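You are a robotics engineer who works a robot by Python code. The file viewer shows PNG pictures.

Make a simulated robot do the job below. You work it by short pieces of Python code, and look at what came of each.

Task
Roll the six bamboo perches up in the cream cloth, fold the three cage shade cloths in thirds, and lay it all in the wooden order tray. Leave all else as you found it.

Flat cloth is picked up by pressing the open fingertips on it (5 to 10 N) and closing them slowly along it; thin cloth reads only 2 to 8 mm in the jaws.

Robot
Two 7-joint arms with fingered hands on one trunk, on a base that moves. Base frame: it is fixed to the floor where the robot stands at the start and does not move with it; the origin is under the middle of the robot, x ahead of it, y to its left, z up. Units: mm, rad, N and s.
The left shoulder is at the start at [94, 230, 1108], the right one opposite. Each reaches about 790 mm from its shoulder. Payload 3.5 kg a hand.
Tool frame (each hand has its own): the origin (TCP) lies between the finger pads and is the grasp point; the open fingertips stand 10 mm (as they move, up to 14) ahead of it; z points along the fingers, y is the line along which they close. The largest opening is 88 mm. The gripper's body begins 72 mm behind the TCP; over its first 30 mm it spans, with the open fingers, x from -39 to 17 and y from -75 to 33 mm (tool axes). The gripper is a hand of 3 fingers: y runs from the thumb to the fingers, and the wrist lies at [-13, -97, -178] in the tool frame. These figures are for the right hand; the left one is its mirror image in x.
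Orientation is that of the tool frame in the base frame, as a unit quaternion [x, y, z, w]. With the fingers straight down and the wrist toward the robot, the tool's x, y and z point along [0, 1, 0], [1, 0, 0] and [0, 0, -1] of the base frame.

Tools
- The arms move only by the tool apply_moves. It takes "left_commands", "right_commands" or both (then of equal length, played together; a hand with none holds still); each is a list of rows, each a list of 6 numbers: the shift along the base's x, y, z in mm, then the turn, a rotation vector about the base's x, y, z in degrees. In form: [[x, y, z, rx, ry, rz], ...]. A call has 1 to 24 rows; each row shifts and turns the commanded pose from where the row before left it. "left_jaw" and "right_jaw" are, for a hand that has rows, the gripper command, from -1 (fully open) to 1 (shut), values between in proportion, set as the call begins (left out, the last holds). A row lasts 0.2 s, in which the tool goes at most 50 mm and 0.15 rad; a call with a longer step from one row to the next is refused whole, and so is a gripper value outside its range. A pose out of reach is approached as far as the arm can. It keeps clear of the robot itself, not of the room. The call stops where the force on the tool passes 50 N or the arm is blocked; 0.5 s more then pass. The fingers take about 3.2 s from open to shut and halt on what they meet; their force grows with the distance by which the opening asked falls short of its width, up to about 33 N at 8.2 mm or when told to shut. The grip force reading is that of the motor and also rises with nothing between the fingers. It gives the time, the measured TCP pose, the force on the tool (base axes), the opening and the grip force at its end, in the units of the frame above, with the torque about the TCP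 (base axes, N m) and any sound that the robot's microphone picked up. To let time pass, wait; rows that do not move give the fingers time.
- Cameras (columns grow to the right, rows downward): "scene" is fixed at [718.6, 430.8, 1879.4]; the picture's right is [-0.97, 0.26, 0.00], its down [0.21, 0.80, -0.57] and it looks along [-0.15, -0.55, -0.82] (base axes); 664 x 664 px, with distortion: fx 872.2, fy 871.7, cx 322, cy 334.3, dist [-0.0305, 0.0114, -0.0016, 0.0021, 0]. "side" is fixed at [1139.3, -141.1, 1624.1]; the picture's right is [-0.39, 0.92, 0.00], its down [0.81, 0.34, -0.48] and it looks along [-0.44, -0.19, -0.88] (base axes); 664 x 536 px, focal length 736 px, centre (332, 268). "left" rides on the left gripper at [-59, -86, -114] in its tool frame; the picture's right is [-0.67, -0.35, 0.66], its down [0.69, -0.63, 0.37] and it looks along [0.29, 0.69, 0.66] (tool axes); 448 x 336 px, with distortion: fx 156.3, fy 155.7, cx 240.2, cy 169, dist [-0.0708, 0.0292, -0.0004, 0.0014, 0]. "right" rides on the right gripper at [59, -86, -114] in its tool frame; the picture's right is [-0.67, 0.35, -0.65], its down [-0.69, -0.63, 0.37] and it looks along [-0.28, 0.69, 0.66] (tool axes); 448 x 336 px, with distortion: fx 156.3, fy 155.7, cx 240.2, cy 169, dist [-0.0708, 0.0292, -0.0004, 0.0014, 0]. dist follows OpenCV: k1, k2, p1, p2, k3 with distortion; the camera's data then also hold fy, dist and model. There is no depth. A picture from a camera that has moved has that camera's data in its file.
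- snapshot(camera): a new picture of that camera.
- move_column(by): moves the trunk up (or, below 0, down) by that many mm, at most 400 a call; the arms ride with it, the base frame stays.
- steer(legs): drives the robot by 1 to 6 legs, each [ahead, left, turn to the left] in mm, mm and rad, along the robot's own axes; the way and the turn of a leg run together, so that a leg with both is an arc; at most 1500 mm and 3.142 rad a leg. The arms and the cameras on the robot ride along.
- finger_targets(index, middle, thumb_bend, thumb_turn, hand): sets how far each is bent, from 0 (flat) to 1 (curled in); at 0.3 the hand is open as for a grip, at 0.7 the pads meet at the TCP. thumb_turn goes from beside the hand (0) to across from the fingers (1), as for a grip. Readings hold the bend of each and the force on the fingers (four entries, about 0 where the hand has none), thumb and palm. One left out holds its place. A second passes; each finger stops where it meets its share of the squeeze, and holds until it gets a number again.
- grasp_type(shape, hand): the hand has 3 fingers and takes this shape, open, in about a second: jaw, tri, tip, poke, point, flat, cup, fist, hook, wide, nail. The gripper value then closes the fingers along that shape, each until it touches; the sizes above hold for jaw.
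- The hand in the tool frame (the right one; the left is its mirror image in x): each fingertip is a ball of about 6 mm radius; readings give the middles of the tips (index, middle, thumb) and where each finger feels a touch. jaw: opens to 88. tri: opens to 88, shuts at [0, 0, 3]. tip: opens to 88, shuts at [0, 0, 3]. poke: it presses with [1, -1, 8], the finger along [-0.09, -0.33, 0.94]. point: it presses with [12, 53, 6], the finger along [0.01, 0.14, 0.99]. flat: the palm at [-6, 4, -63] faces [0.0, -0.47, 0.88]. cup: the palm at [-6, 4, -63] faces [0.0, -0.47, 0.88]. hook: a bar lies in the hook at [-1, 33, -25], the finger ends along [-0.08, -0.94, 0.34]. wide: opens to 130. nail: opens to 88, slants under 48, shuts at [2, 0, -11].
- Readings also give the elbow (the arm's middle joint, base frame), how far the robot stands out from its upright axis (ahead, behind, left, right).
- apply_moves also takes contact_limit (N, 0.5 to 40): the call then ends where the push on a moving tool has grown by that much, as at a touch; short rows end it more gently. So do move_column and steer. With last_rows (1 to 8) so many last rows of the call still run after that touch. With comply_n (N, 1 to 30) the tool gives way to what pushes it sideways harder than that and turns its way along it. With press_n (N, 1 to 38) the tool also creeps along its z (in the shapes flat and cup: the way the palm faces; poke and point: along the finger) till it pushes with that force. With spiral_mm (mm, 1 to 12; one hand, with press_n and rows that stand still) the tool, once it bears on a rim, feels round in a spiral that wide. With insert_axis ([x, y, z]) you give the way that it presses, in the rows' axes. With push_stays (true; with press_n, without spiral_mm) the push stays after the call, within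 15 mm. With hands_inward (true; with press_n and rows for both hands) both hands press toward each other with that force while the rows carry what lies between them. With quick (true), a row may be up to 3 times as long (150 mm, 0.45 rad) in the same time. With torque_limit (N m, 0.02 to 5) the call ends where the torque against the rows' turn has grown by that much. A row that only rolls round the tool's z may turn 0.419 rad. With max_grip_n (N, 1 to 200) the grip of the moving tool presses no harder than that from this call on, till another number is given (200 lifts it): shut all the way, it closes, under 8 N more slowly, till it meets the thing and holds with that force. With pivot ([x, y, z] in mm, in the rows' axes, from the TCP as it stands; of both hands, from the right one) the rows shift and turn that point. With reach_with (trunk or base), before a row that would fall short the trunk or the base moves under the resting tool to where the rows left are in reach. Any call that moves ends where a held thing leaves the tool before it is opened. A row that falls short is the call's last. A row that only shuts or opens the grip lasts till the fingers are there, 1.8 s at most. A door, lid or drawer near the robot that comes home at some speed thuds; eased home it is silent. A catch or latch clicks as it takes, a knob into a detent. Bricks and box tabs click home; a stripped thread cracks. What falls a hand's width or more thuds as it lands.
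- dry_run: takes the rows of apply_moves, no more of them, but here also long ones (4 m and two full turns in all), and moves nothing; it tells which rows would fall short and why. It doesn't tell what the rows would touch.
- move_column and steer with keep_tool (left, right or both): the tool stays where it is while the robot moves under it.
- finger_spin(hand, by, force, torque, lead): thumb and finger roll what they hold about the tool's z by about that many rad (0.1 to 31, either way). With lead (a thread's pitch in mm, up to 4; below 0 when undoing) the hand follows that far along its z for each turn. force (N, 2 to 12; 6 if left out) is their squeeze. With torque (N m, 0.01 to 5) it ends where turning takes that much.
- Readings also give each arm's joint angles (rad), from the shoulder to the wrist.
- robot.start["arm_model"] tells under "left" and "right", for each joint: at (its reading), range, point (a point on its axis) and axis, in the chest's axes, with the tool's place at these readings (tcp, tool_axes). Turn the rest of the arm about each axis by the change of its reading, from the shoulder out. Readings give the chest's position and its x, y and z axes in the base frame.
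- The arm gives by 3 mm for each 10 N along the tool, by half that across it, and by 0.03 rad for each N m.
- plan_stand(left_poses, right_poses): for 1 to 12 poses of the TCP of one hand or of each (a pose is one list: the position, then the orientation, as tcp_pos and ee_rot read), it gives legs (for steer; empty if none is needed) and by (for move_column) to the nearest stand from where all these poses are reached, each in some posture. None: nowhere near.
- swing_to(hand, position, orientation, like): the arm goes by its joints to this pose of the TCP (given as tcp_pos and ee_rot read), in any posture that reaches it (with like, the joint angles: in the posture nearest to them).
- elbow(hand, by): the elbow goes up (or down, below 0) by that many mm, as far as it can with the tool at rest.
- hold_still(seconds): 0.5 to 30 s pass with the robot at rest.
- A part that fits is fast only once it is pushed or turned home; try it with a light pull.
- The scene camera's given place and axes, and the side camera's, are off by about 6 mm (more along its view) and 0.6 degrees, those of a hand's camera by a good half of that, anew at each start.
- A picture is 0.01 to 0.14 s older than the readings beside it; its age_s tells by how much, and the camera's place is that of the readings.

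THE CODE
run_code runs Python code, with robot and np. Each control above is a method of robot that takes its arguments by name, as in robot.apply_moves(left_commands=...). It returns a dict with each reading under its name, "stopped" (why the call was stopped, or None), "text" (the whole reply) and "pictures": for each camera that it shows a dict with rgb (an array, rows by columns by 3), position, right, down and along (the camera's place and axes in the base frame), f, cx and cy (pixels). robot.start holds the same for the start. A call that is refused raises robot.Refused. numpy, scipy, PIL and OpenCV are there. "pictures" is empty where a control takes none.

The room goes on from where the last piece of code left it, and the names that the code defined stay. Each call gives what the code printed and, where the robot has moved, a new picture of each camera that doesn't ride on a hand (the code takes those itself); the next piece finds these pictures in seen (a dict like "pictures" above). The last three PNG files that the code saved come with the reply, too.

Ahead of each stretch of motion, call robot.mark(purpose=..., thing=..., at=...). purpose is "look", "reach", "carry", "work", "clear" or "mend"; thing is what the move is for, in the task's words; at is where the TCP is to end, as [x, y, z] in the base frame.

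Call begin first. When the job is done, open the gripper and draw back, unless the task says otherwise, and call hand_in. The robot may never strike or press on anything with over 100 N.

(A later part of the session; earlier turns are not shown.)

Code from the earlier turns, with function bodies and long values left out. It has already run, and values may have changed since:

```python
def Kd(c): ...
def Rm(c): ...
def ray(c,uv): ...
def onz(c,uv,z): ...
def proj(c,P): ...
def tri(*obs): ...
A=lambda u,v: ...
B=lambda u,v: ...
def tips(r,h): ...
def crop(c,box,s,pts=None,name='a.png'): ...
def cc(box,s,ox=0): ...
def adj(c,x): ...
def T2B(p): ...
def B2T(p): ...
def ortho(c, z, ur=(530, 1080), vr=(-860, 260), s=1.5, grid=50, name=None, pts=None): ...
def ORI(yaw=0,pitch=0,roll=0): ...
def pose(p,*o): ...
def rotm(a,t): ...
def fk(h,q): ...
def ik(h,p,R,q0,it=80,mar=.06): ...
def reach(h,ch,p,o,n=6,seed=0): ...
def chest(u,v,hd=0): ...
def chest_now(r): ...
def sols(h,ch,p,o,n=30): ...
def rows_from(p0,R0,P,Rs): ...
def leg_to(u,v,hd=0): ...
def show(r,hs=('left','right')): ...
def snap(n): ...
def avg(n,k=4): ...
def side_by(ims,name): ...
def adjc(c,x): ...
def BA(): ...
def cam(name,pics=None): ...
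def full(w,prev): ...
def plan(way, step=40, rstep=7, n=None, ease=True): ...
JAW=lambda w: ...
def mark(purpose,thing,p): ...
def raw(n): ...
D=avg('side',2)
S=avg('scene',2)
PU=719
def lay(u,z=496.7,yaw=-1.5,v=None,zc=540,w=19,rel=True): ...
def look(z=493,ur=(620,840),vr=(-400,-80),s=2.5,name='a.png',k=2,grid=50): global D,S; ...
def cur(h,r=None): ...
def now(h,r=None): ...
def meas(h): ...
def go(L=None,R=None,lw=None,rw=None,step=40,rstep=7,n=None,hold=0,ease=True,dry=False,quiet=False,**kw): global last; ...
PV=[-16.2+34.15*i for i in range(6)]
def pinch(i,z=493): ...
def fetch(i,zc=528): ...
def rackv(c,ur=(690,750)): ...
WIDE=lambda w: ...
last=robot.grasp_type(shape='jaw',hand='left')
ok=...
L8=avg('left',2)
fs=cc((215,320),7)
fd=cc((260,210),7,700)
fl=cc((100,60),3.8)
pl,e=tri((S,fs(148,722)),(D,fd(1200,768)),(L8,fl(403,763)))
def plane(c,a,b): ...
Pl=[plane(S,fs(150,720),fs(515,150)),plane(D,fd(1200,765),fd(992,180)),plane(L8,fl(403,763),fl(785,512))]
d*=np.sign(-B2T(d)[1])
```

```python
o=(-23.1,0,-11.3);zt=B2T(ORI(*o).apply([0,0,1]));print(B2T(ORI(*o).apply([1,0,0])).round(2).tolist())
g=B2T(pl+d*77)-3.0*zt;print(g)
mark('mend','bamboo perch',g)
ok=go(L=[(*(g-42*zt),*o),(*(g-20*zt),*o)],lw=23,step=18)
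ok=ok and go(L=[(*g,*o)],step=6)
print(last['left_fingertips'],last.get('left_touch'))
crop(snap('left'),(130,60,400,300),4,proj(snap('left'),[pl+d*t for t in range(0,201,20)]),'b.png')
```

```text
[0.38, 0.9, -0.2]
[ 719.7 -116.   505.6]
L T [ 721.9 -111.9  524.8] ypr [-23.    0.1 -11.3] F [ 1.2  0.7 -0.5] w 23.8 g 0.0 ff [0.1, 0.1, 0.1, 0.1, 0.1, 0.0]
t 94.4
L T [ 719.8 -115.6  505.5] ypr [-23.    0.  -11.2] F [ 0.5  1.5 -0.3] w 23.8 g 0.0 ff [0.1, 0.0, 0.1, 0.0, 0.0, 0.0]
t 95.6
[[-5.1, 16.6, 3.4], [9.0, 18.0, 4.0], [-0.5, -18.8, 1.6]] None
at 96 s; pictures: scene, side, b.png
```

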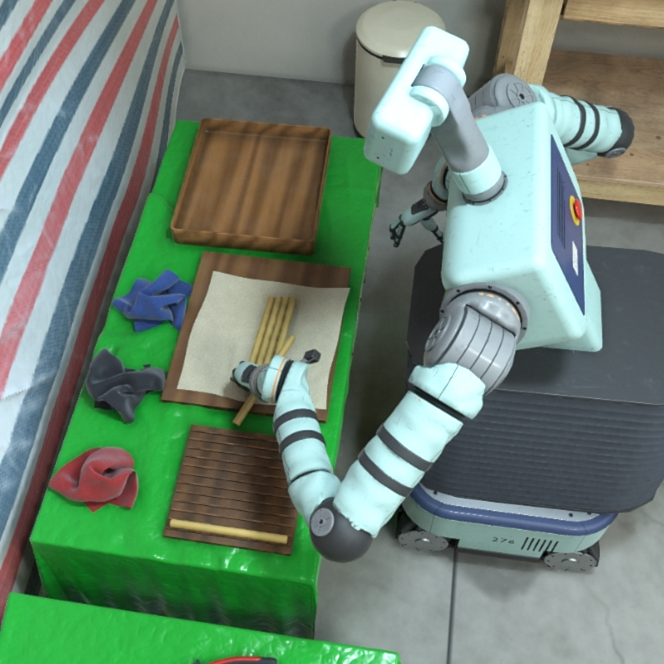

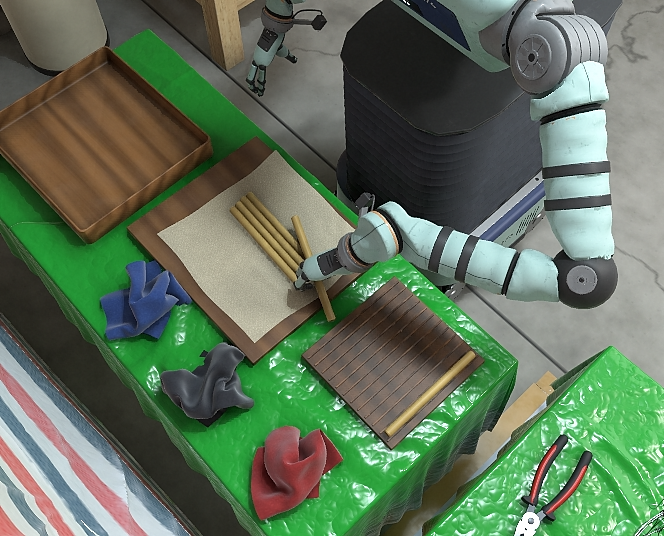

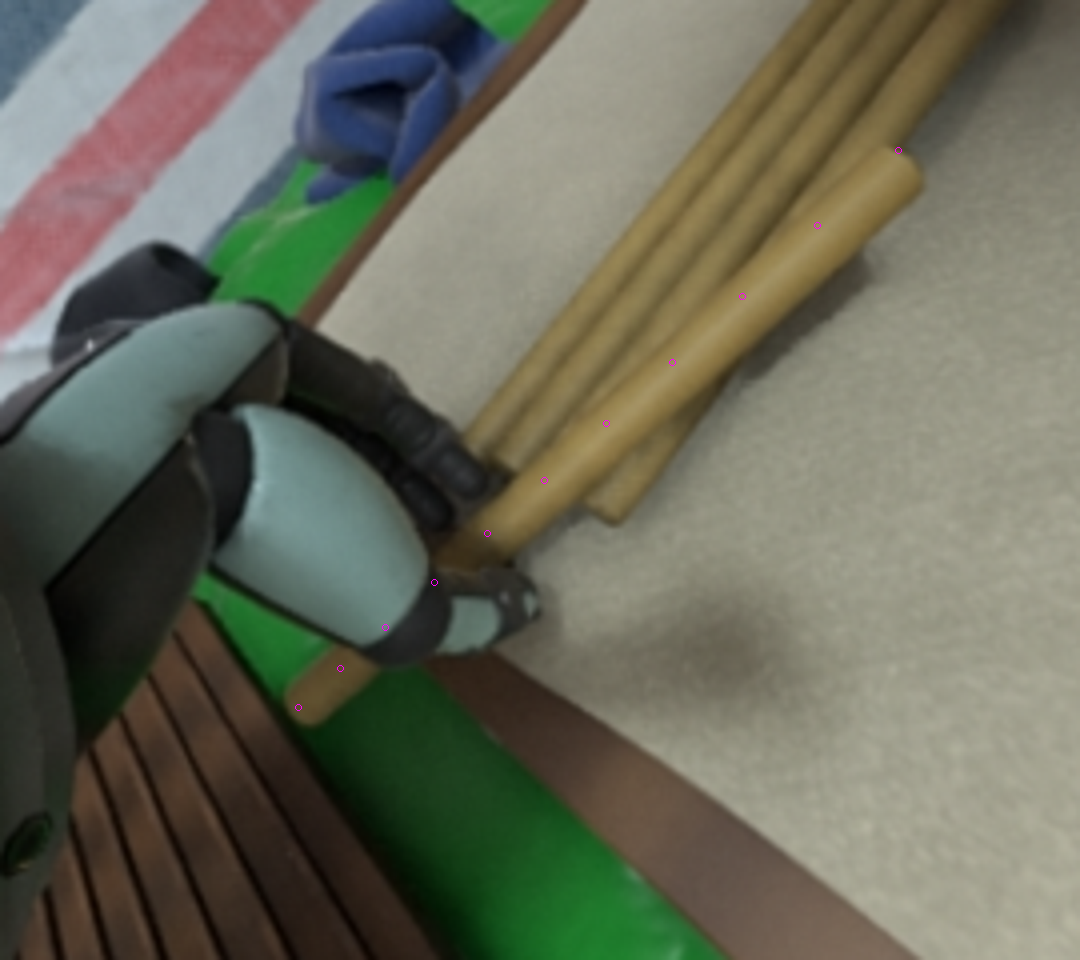

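```python
g2=g+1.0*zt
go(L=[(*g2,*o)],lw=0,n=1,hold=5,max_grip_n=4.5,ease=False);print(last['left_fingertips'],last.get('left_touch'))
if last['left_gripper_width']>8.5:
    mark('carry','bamboo perch',(706.4,-212,510))
    go(L=[(g[0],g[1],522,-21,0,-6),(712,-165,530,-11,0,0),(706.4,-212,521,-3.4,0,0)],step=20,rstep=4);print(last['left_fingertips'],last.get('left_touch'))
look(517.5,(640,800),(-380,-90),2.9,grid=25)
L9=snap('left');crop(L9,(130,60,400,300),4,None,'b.png')
```

```text
L T [ 720.  -115.9  504.6] ypr [-23.    0.  -11.2] F [1.6 1.3 0.6] w 5.0 g 4.8 ff [3.2, 2.5, 0.1, 0.0, 5.5, 0.1]
t 97.0
[[-5.1, 8.6, 4.1], [8.9, 7.9, 4.0], [-0.1, -13.5, 2.9]] [[-6.4, 4.5, 4.0], [9.2, 4.0, 4.9], [0.0, -7.5, 4.3]]
at 97 s; pictures: scene, side, a.png, b.png
```

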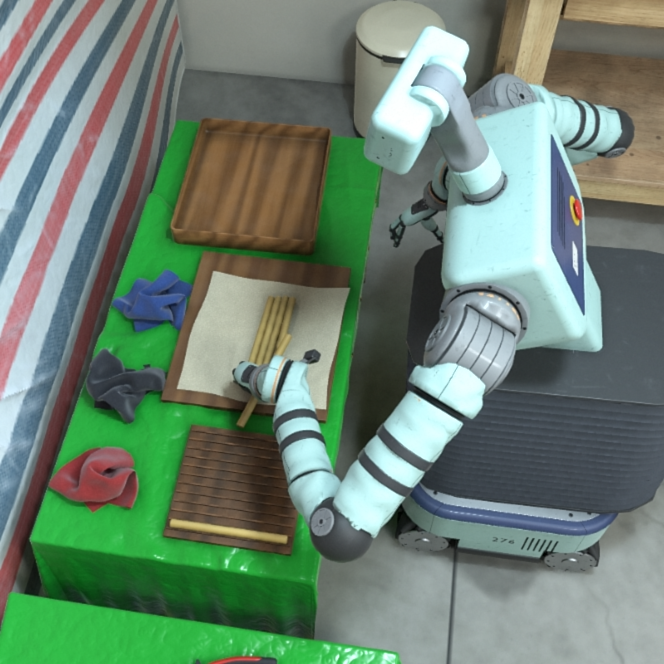

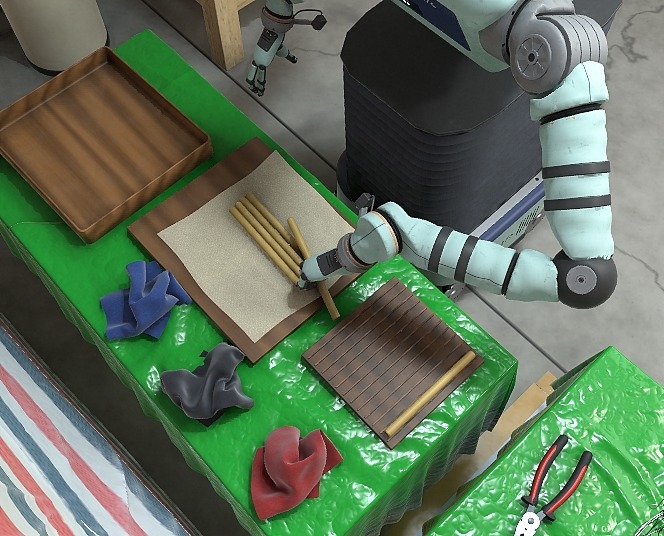

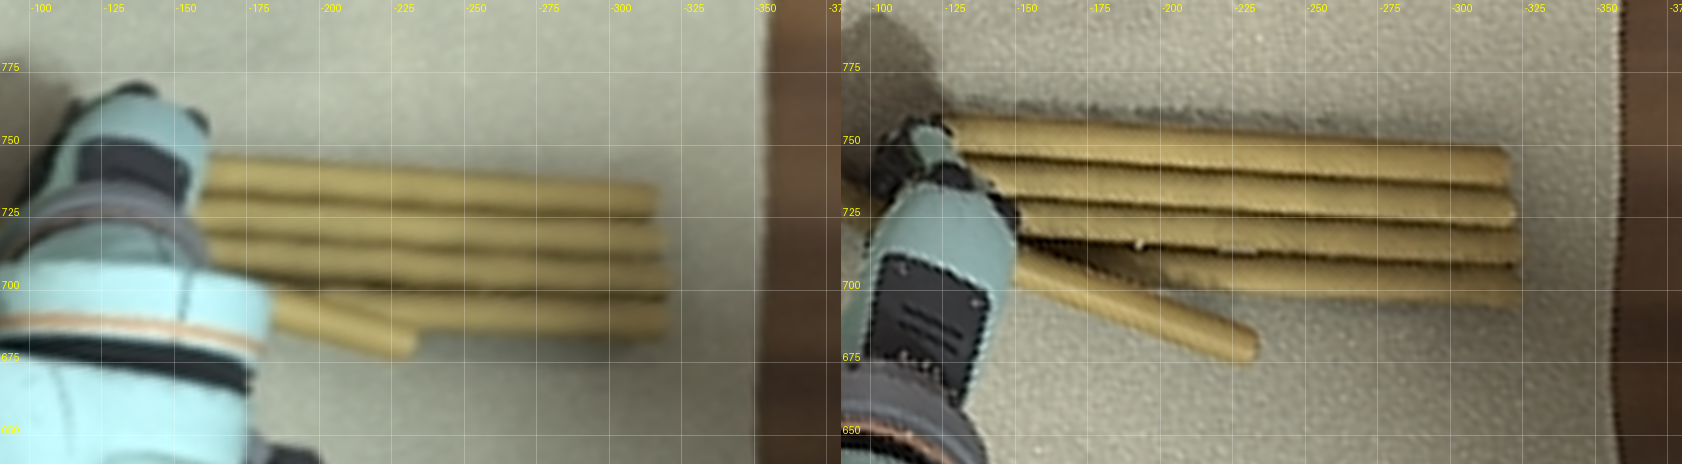

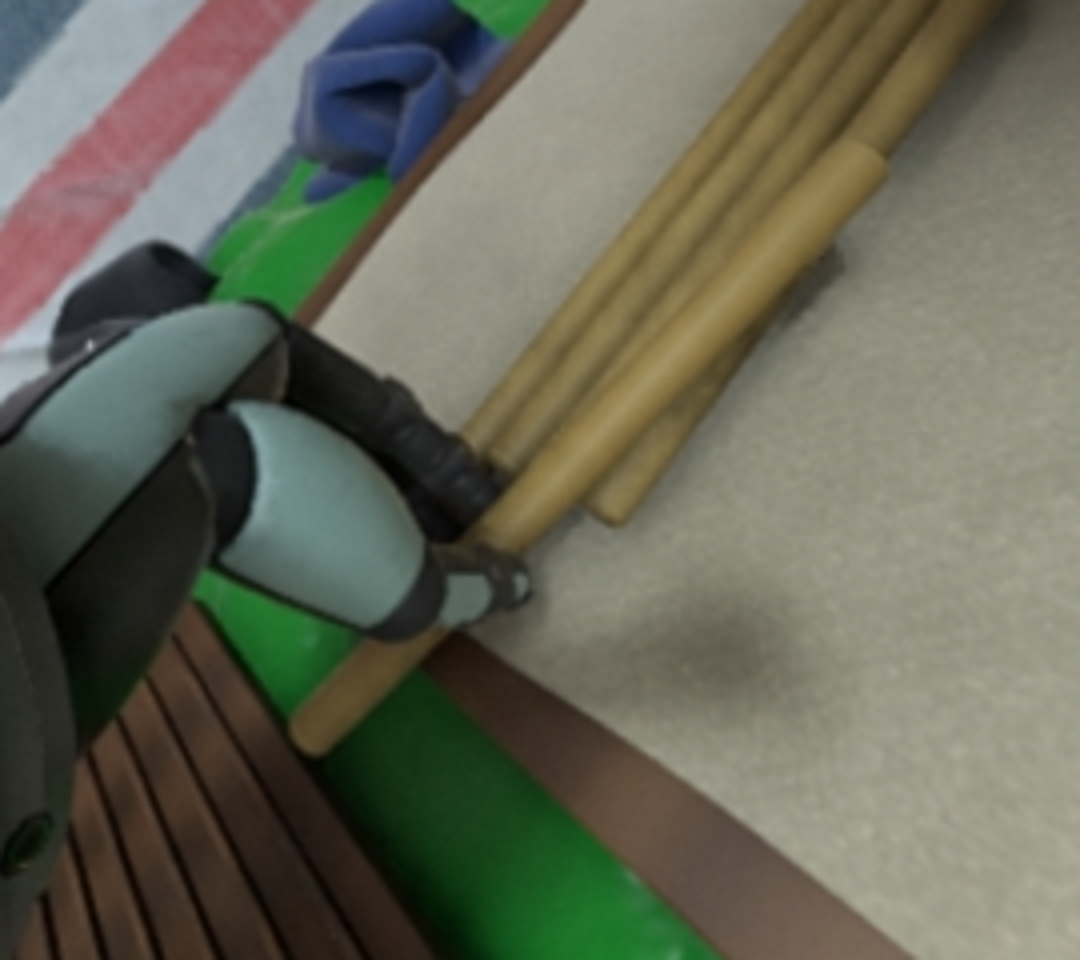

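```python
mark('carry','bamboo perch',(708,-212,510))
go(L=[(g[0],g[1],519,-22,0,-7),(714,-165,526,-14,0,0),(708.4,-212,521,-7,0,0)],step=14,rstep=3);print(last['left_fingertips'],last.get('left_touch'))
look(517.5,(640,800),(-380,-90),2.9,grid=25)
L9=snap('left');crop(L9,(130,60,400,300),4,None,'b.png')
```

```text
L T [ 708.  -211.2  520.4] ypr [-7.1 -0.2  0.1] F [0.9 0.  0. ] w 4.5 g 5.2 ff [2.9, 2.5, 0.1, 0.1, 5.4, 0.0]
t 100.1
[[-5.1, 8.6, 4.1], [8.9, 7.9, 4.0], [-0.1, -13.5, 2.9]] [[-6.3, 5.3, 5.4], [9.3, 4.0, 4.4], [-0.4, -8.6, 4.4]]
at 100 s; pictures: scene, side, a.png, b.png
```

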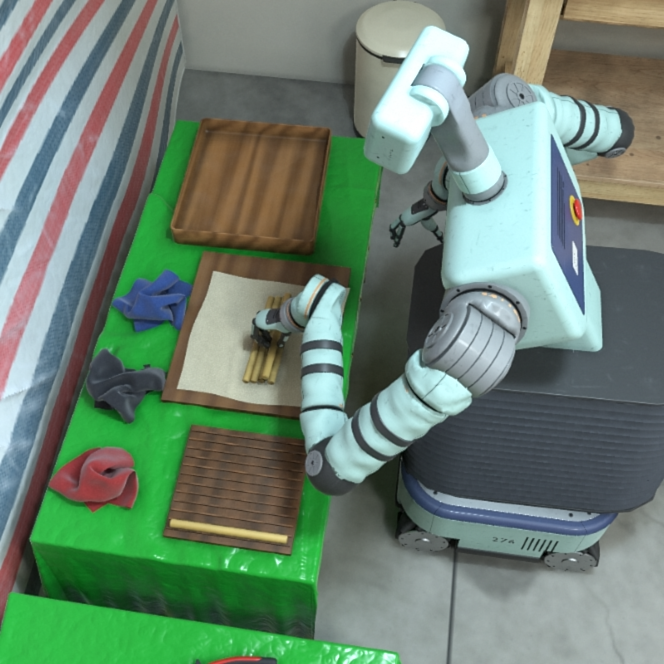

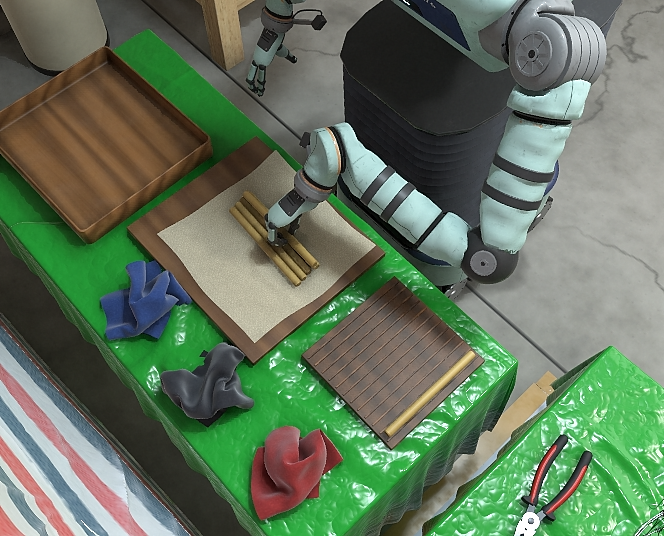

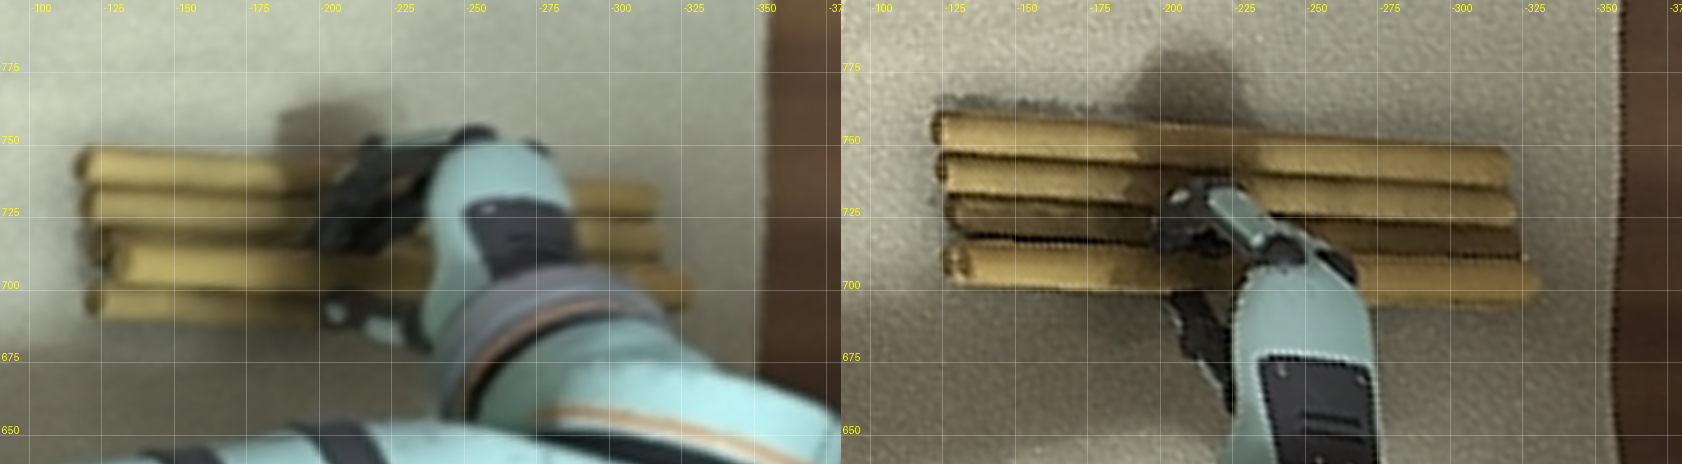

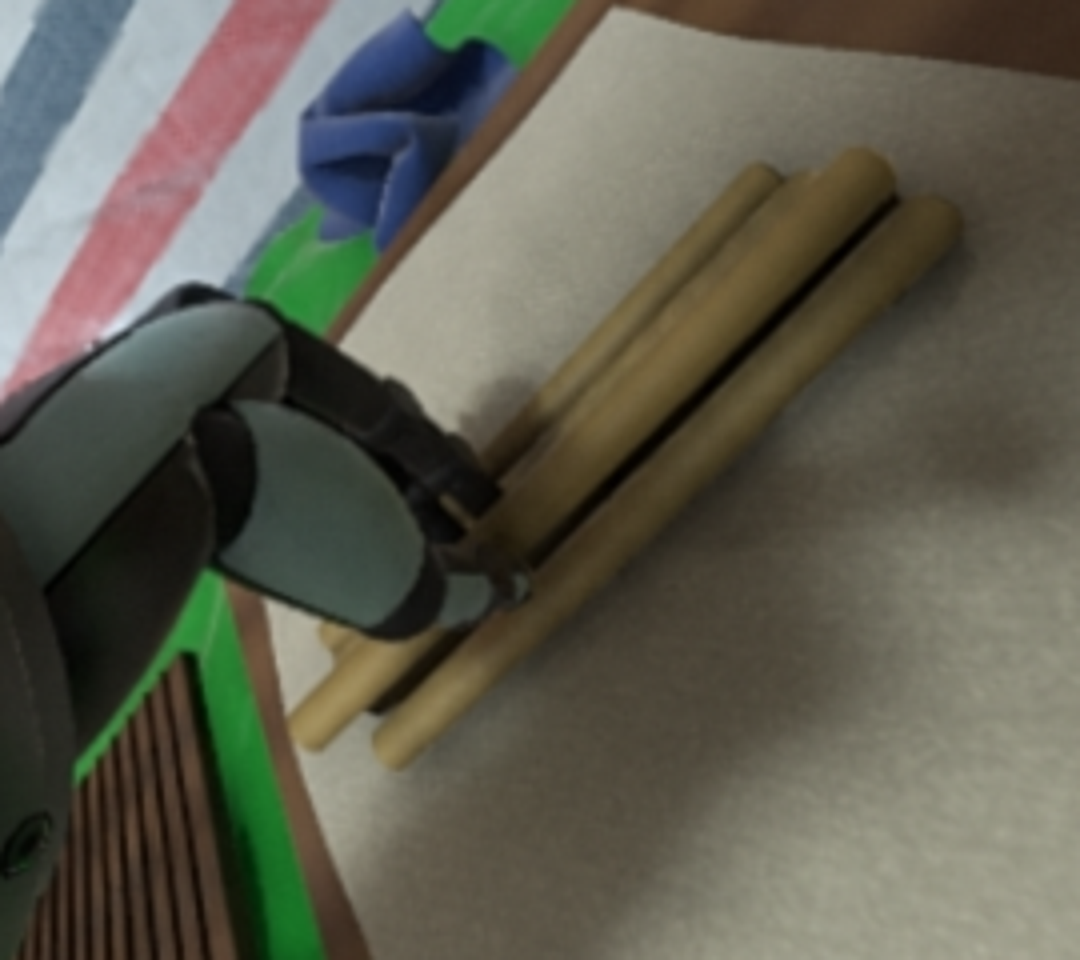

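```python
go(L=[(708.3,-215.5,511,-7.9,0,-1.4)],step=3);print(last['left_fingertips'],last.get('left_touch'))
go(L=[(708.3,-215.5,511,-7.9,0,-1.4)],lw=19,n=1,hold=2,ease=False);print(last['left_fingertips'],last.get('left_touch'))
look(500,(640,800),(-380,-90),2.9,grid=25)
L9=snap('left');crop(L9,(130,60,400,300),4,None,'b.png');print(rackv(S),rackv(D))
```

```text
L T [ 708.7 -214.5  510.1] ypr [-7.8 -0.1 -1.4] F [-0.2  0.2 -0.7] w 5.3 g 4.2 ff [3.3, 2.4, 0.0, 0.0, 5.6, 0.0]
t 101.5
[[-5.1, 8.6, 4.1], [10.0, 8.3, 4.1], [-0.1, -13.5, 2.9]] [[-4.8, 4.8, 4.0], [9.2, 3.5, 5.6], [-0.2, -9.3, 3.7]]
L T [ 708.7 -214.5  510.4] ypr [-7.8 -0.2 -1.4] F [ 0.2  0.4 -0.9] w 19.3 g 0.2 ff [0.1, 0.1, 0.1, 0.0, 0.0, 0.1]
t 103.1
[[-4.5, 14.8, 4.1], [10.0, 15.9, 2.6], [0.1, -16.0, 1.8]] None
[(np.float64(157.8), np.float64(15.2))] [(np.float64(157.5), np.float64(13.8))]
at 103 s; pictures: scene, side, a.png, b.png
```

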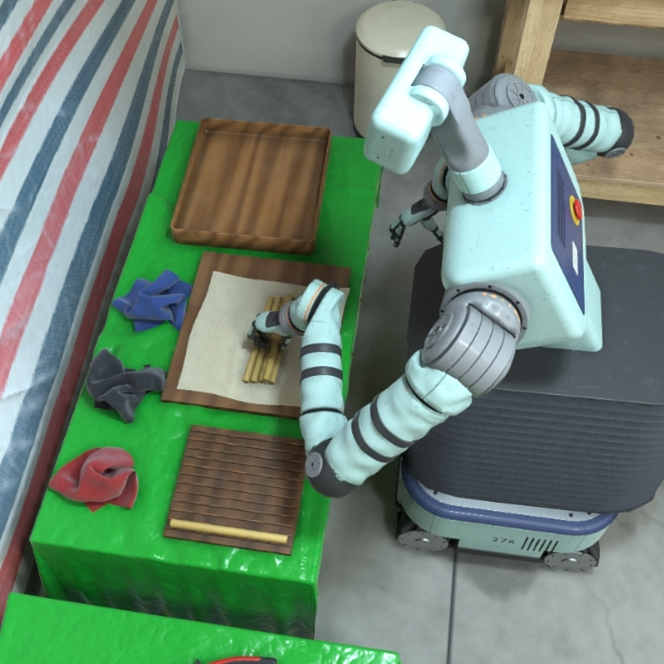

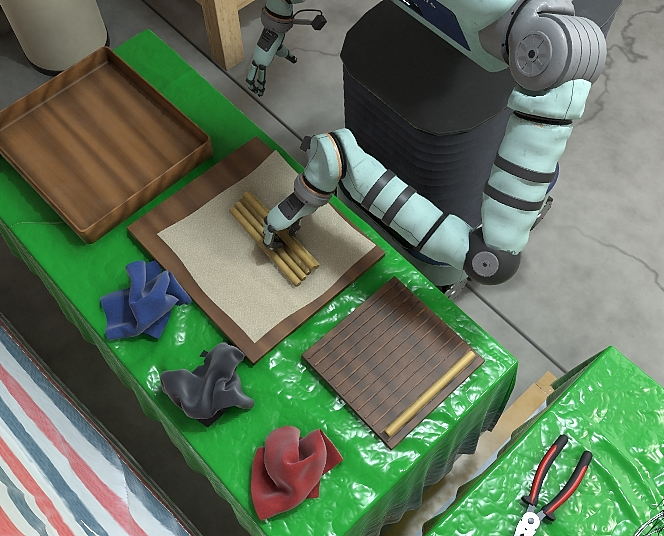

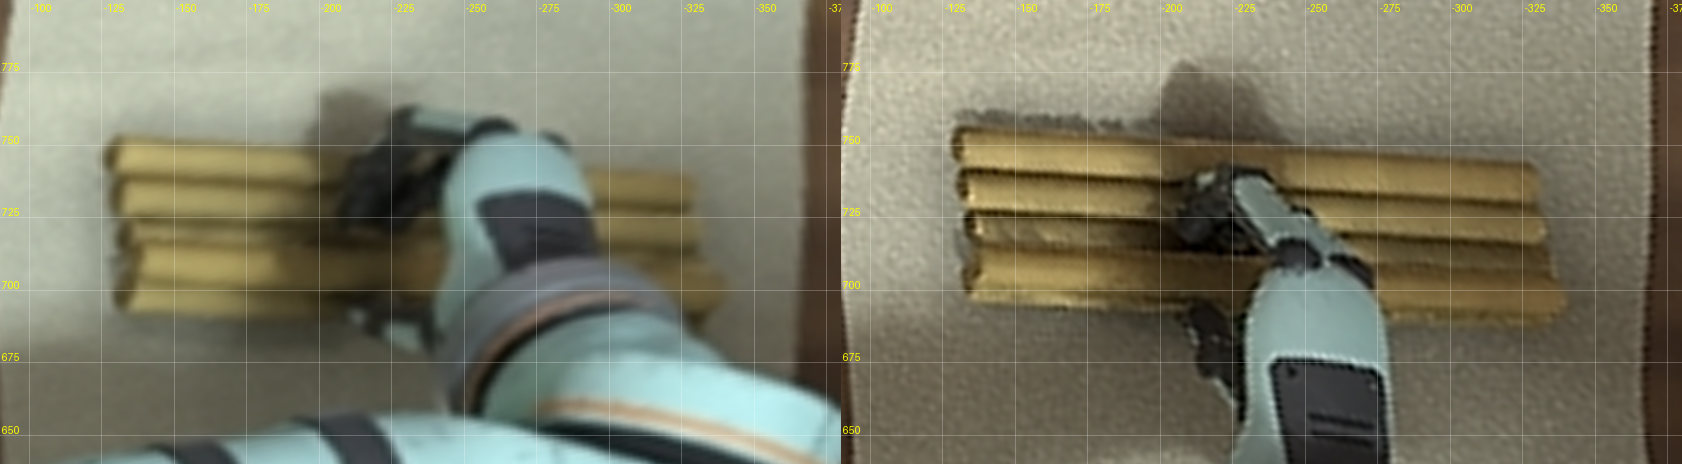

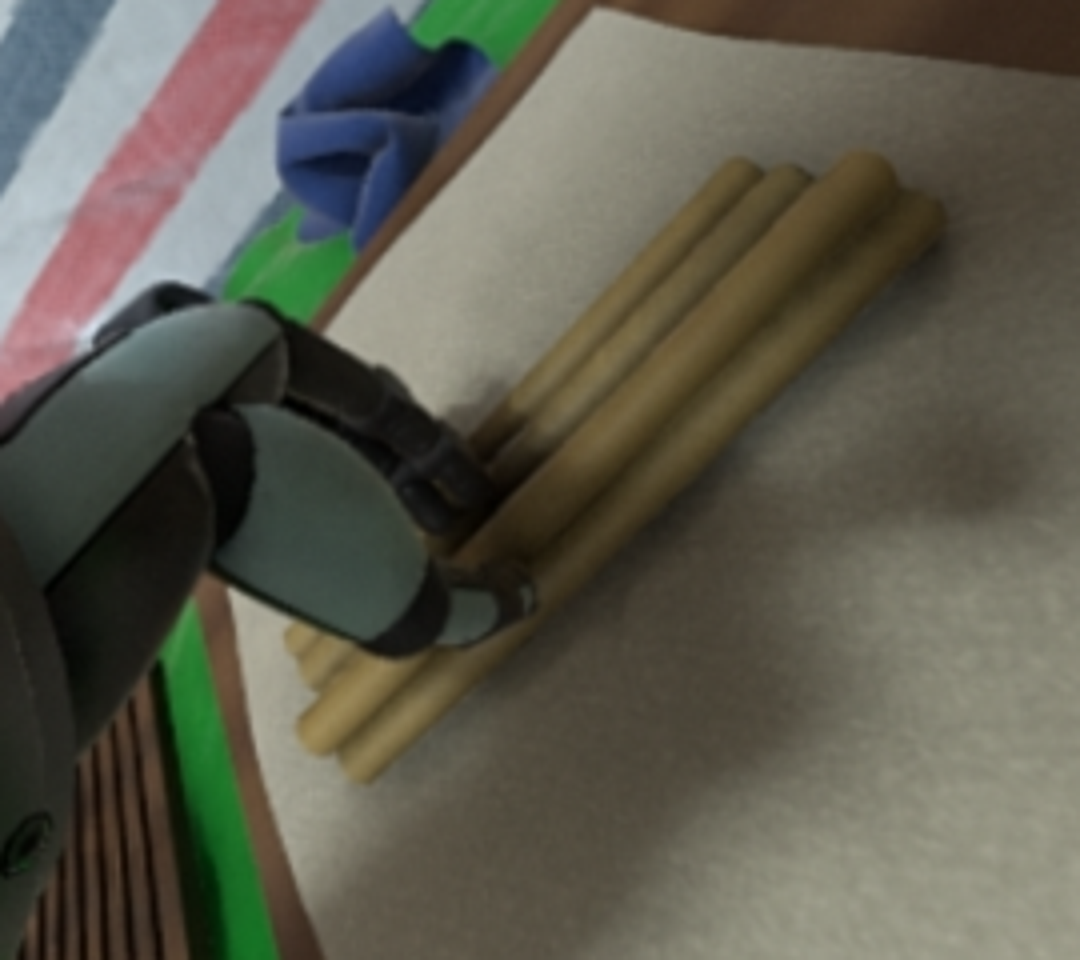

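```python
print(rackv(S,(630,660)),rackv(S,(780,810)))
PV[5]=156.8
mark('reach','bamboo perch',(PU,PV[5],492));p=now('left')
ok=go(L=[(p[0],p[1],538,p[3],0,0),(PU,-30,548,-45),(PU,PV[5],524,-90.2),(PU,PV[5],505,-90.2)],lw=21,quiet=True)
ok=ok and go(L=[(PU,PV[5],492,-90.2,0,0)],step=5)
print(last.get('left_touch'))
if ok:
    go(L=[(PU,PV[5],492,-90.2,0,0)],lw=0,n=1,hold=5,max_grip_n=4.5,ease=False);print(last['left_fingertips'],last.get('left_touch'))
    mark('carry','bamboo perch',(733,-235,510))
    go(L=[(PU,PV[5],512,-90.2,0,0)],step=8);print(last['left_fingertips'],last.get('left_touch'))
crop(snap('left'),(130,60,400,300),4,None,'b.png')
```

```text
[(np.float64(158.0), np.float64(15.2))] [(np.float64(157.4), np.float64(15.0))]
L T [719.  157.6 491.3] ypr [-90.1  -0.4  -0. ] F [ 1.2  1.1 -0.6] w 20.4 g 0.1 ff [0.3, 0.3, 0.0, 0.0, 0.1, 0.0]
t 108.2
None
L T [719.  157.2 492.1] ypr [-90.1  -0.4  -0. ] F [ 1.1 -0.3 -0.5] w 13.2 g 4.3 ff [3.7, 1.1, 0.0, 0.1, 3.0, 0.0]
t 110.4
[[-5.0, 10.9, 3.4], [8.9, 12.4, 3.0], [0.0, -12.4, 1.3]] [[-4.7, 8.2, 6.0], [8.6, 8.4, 6.1], [-0.2, -7.3, 2.8]]
L T [719.2 157.7 512. ] ypr [-90.1  -0.2   0. ] F [ 1.   1.3 -2.2] w 12.6 g 4.3 ff [2.5, 0.6, 0.0, 0.1, 3.2, 0.0]
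t 111.4
[[-5.1, 10.0, 3.4], [8.9, 12.4, 3.0], [0.0, -12.4, 1.3]] [[-5.0, 6.7, 3.6], [9.8, 6.1, 2.9], [0.3, -7.4, 2.9]]
at 111 s; pictures: scene, side, b.png
```

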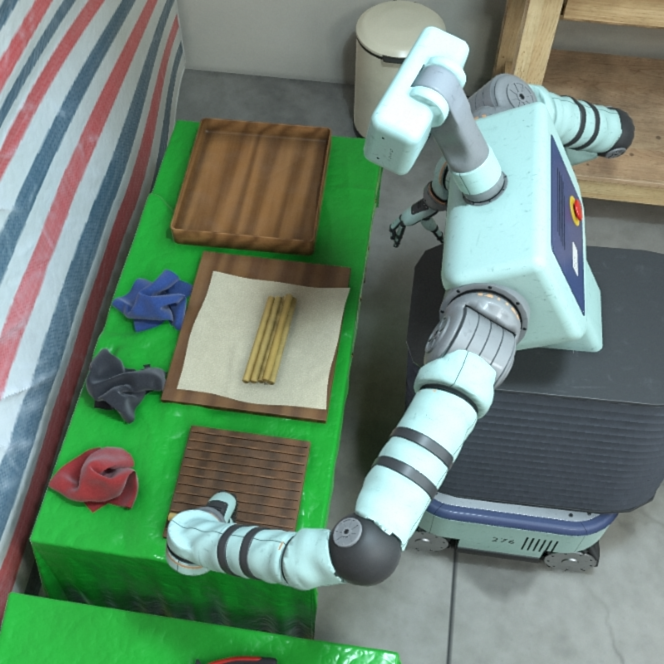

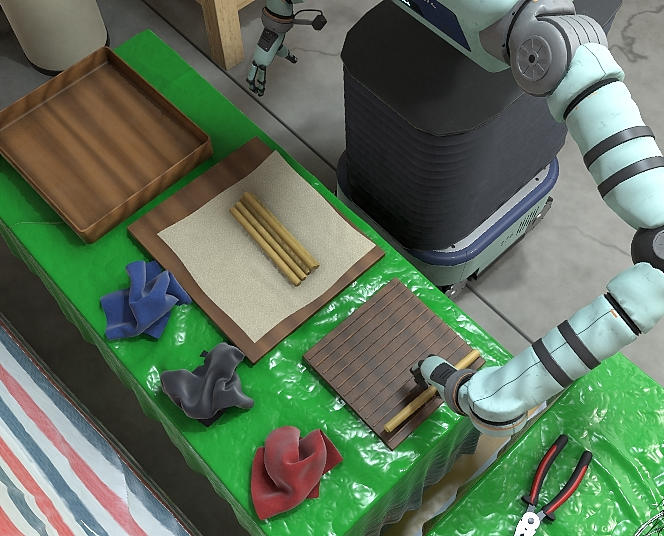

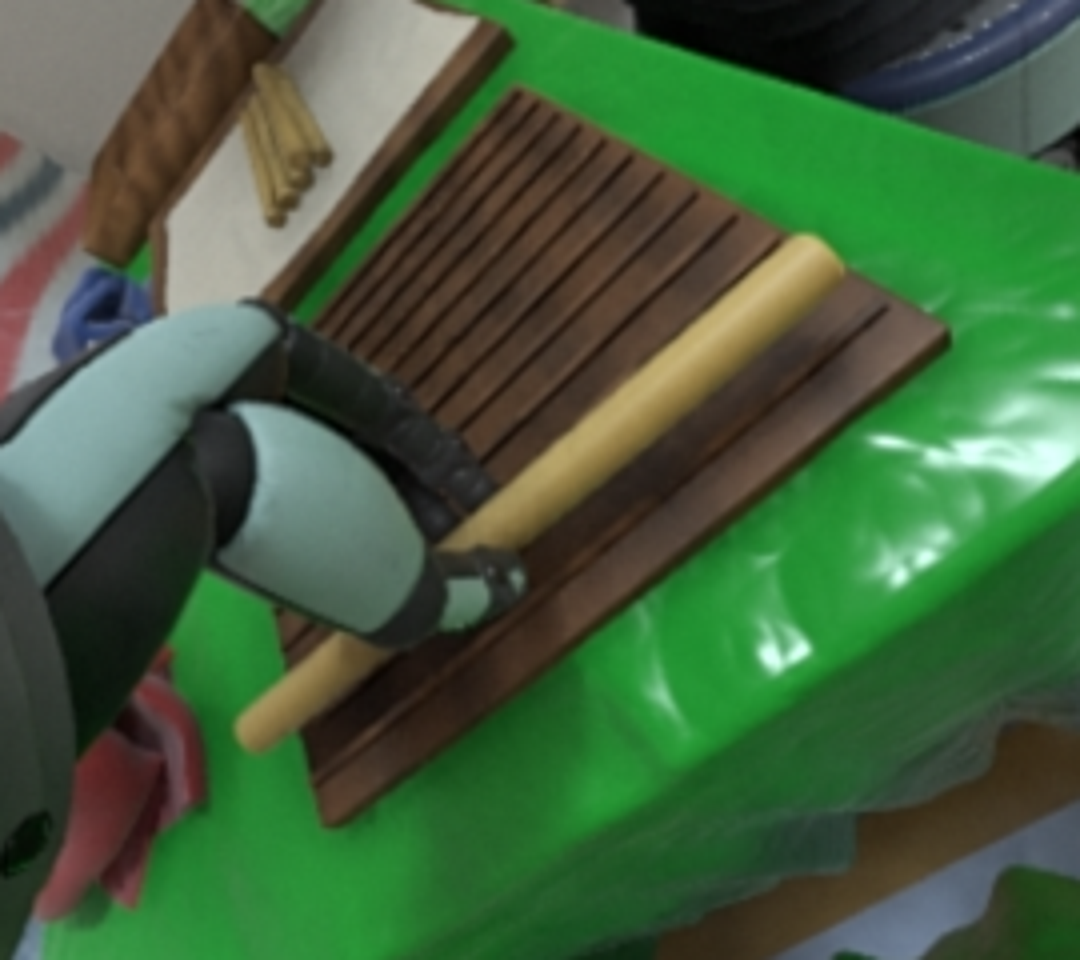

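```python
go(L=[(722,110,526,-84),(735,-60,534,-40),(734,-215,533,-6),(733.5,-236,523,-3.4)],step=32,rstep=5.5);print(last['left_fingertips'],last.get('left_touch'))
look(519.5,(640,800),(-380,-90),2.9,grid=25)
look(493,(640,800),(-380,-90),2.9,grid=25,name='c.png')
crop(snap('left'),(130,60,400,300),4,None,'b.png')
```

```text
L T [ 733.8 -235.4  522.7] ypr [-3.4  0.   0. ] F [-0.1  1.5 -1. ] w 11.5 g 4.6 ff [2.5, 0.6, 0.1, 0.0, 3.1, 0.0]
t 116.1
[[-5.1, 10.0, 3.4], [9.0, 11.3, 3.0], [0.0, -12.4, 1.3]] [[-4.4, 6.2, 4.1], [8.7, 5.7, 4.3], [-0.8, -7.1, 2.8]]
at 116 s; pictures: scene, side, a.png, c.png, b.png
```

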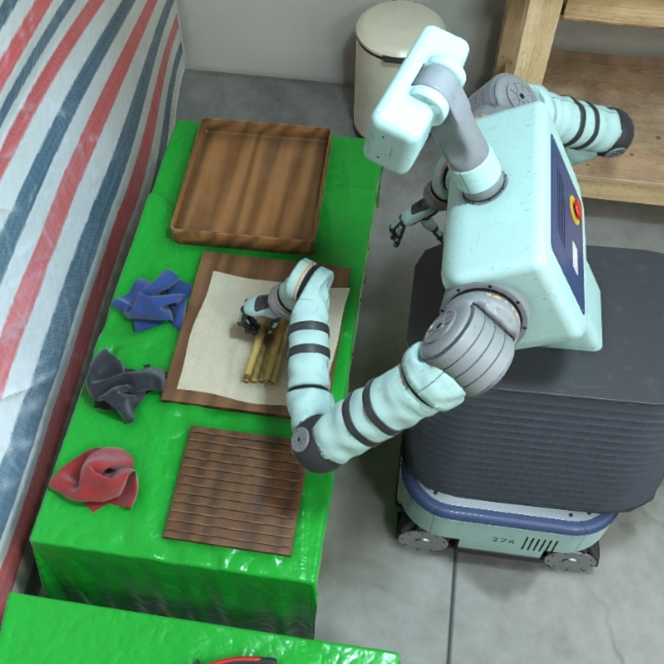

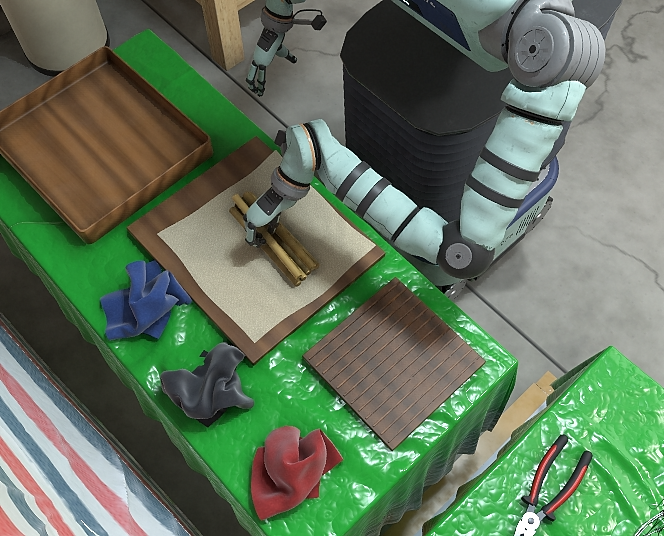

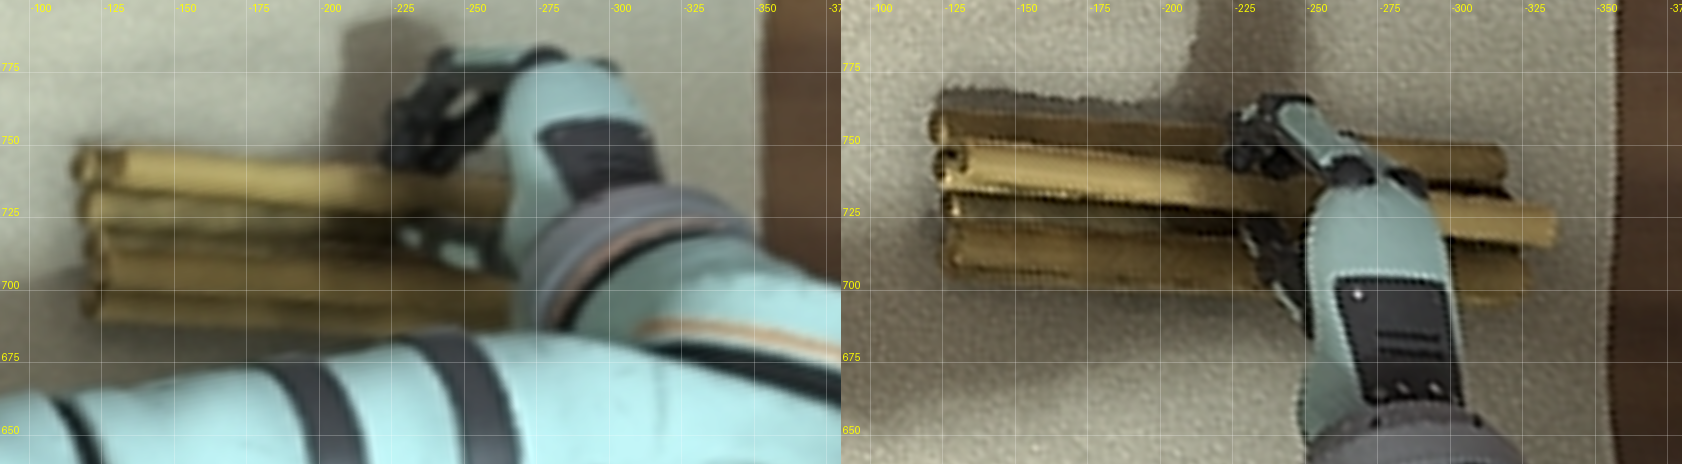

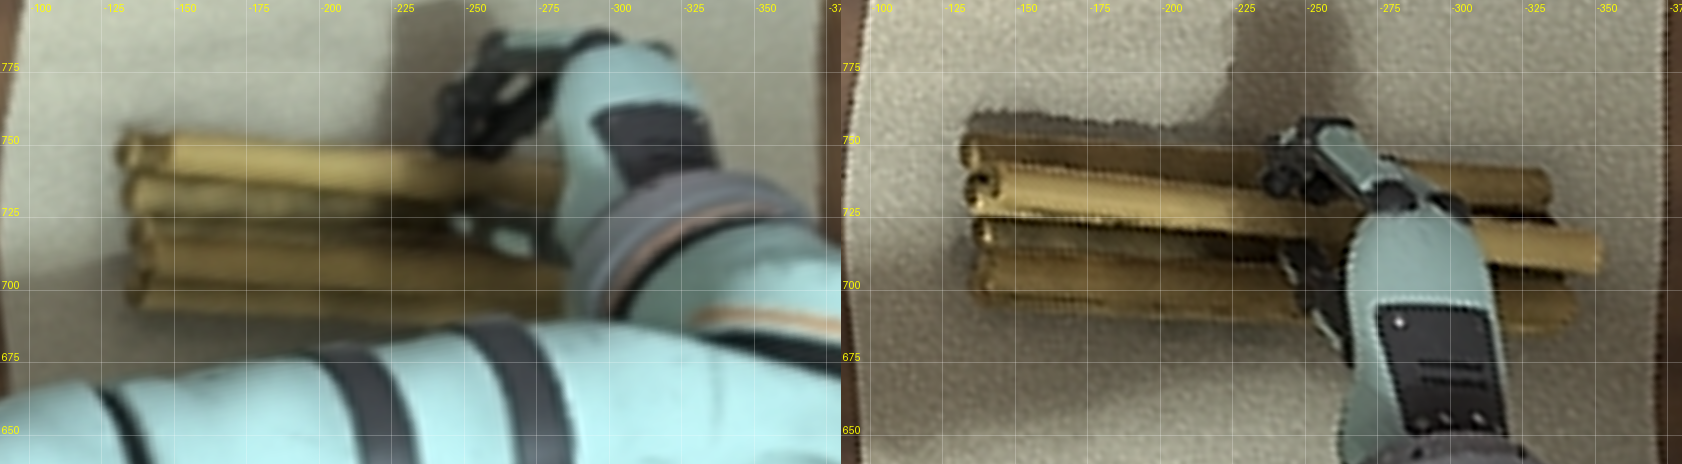

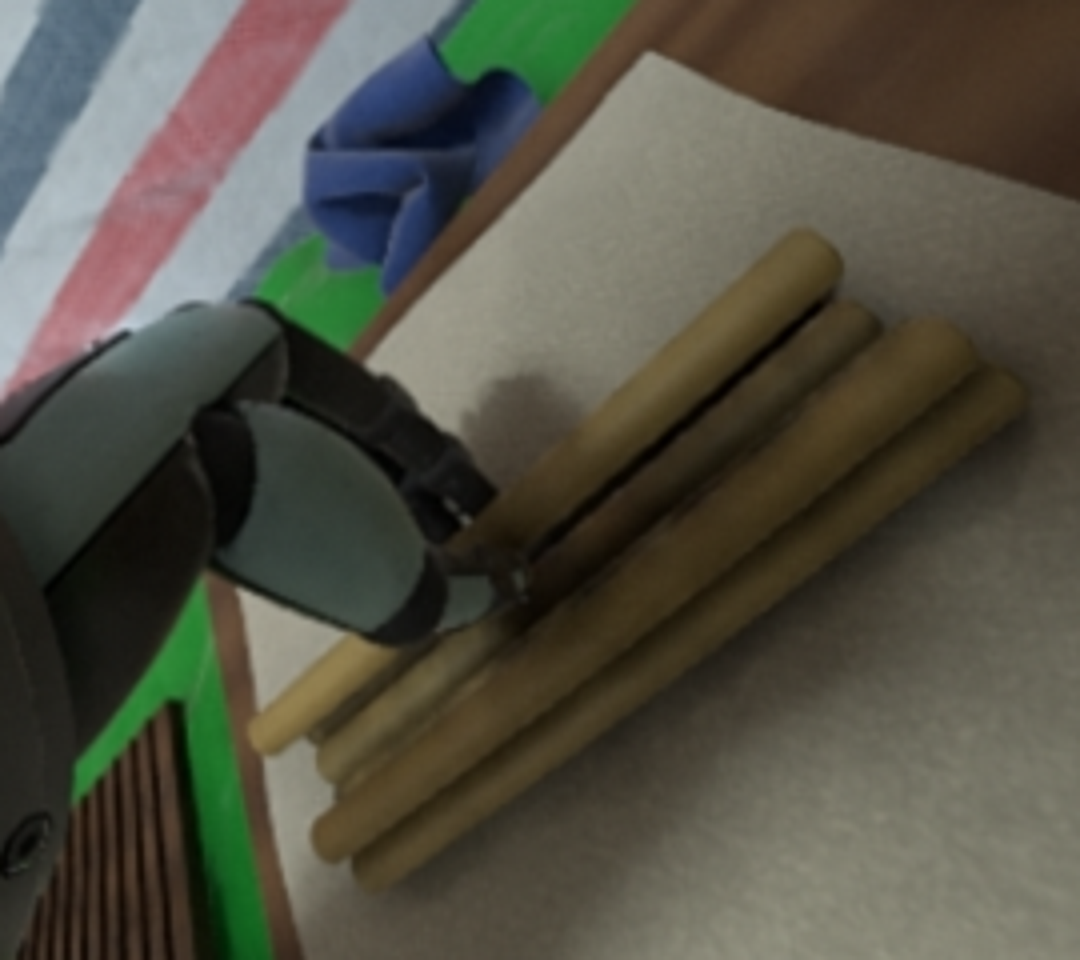

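```python
go(L=[(734,-236,517,-.9),(734,-236,509.7,-.9)],step=4);print(last['left_fingertips'],last.get('left_touch'))
mark('clear','bamboo perch',(735,-236,535))
go(L=[(735,-236,510,-.9)],lw=17.5,n=1,hold=3,ease=False);print(last['left_fingertips'],last.get('left_touch'))
go(L=[(736,-236,535,-.9)],step=9)
look(500,(560,900),(-440,-70),2.2)
crop(snap('left'),(130,60,400,300),4,None,'b.png')
```

```text
L T [ 734.1 -234.6  509.6] ypr [-1.1 -0.1  0.1] F [0.6 1.4 1. ] w 12.9 g 4.4 ff [2.6, 1.2, 0.0, 0.0, 3.6, 0.0]
t 117.2
[[-5.1, 10.0, 3.4], [9.0, 11.3, 3.0], [1.1, -11.4, 2.4]] [[-4.8, 4.7, 2.4], [9.0, 5.2, 2.8], [-0.4, -7.5, 3.4]]
L T [ 735.7 -234.8  509.8] ypr [-1.1  0.1  0.1] F [ 0.4  1.3 -0.6] w 16.8 g 0.1 ff [0.1, 0.1, 0.0, 0.0, 0.0, 0.1]
t 118.6
[[-4.9, 13.8, 4.1], [8.9, 13.8, 2.2], [1.2, -15.6, 1.6]] None
L T [ 736.8 -234.4  534.1] ypr [-1.1  0.1  0.1] F [ 0.1  0.1 -1.8] w 17.9 g 0.1 ff [0.0, 0.0, 0.0, 0.0, 0.0, 0.1]
t 119.9
at 120 s; pictures: scene, side, a.png, b.png
```

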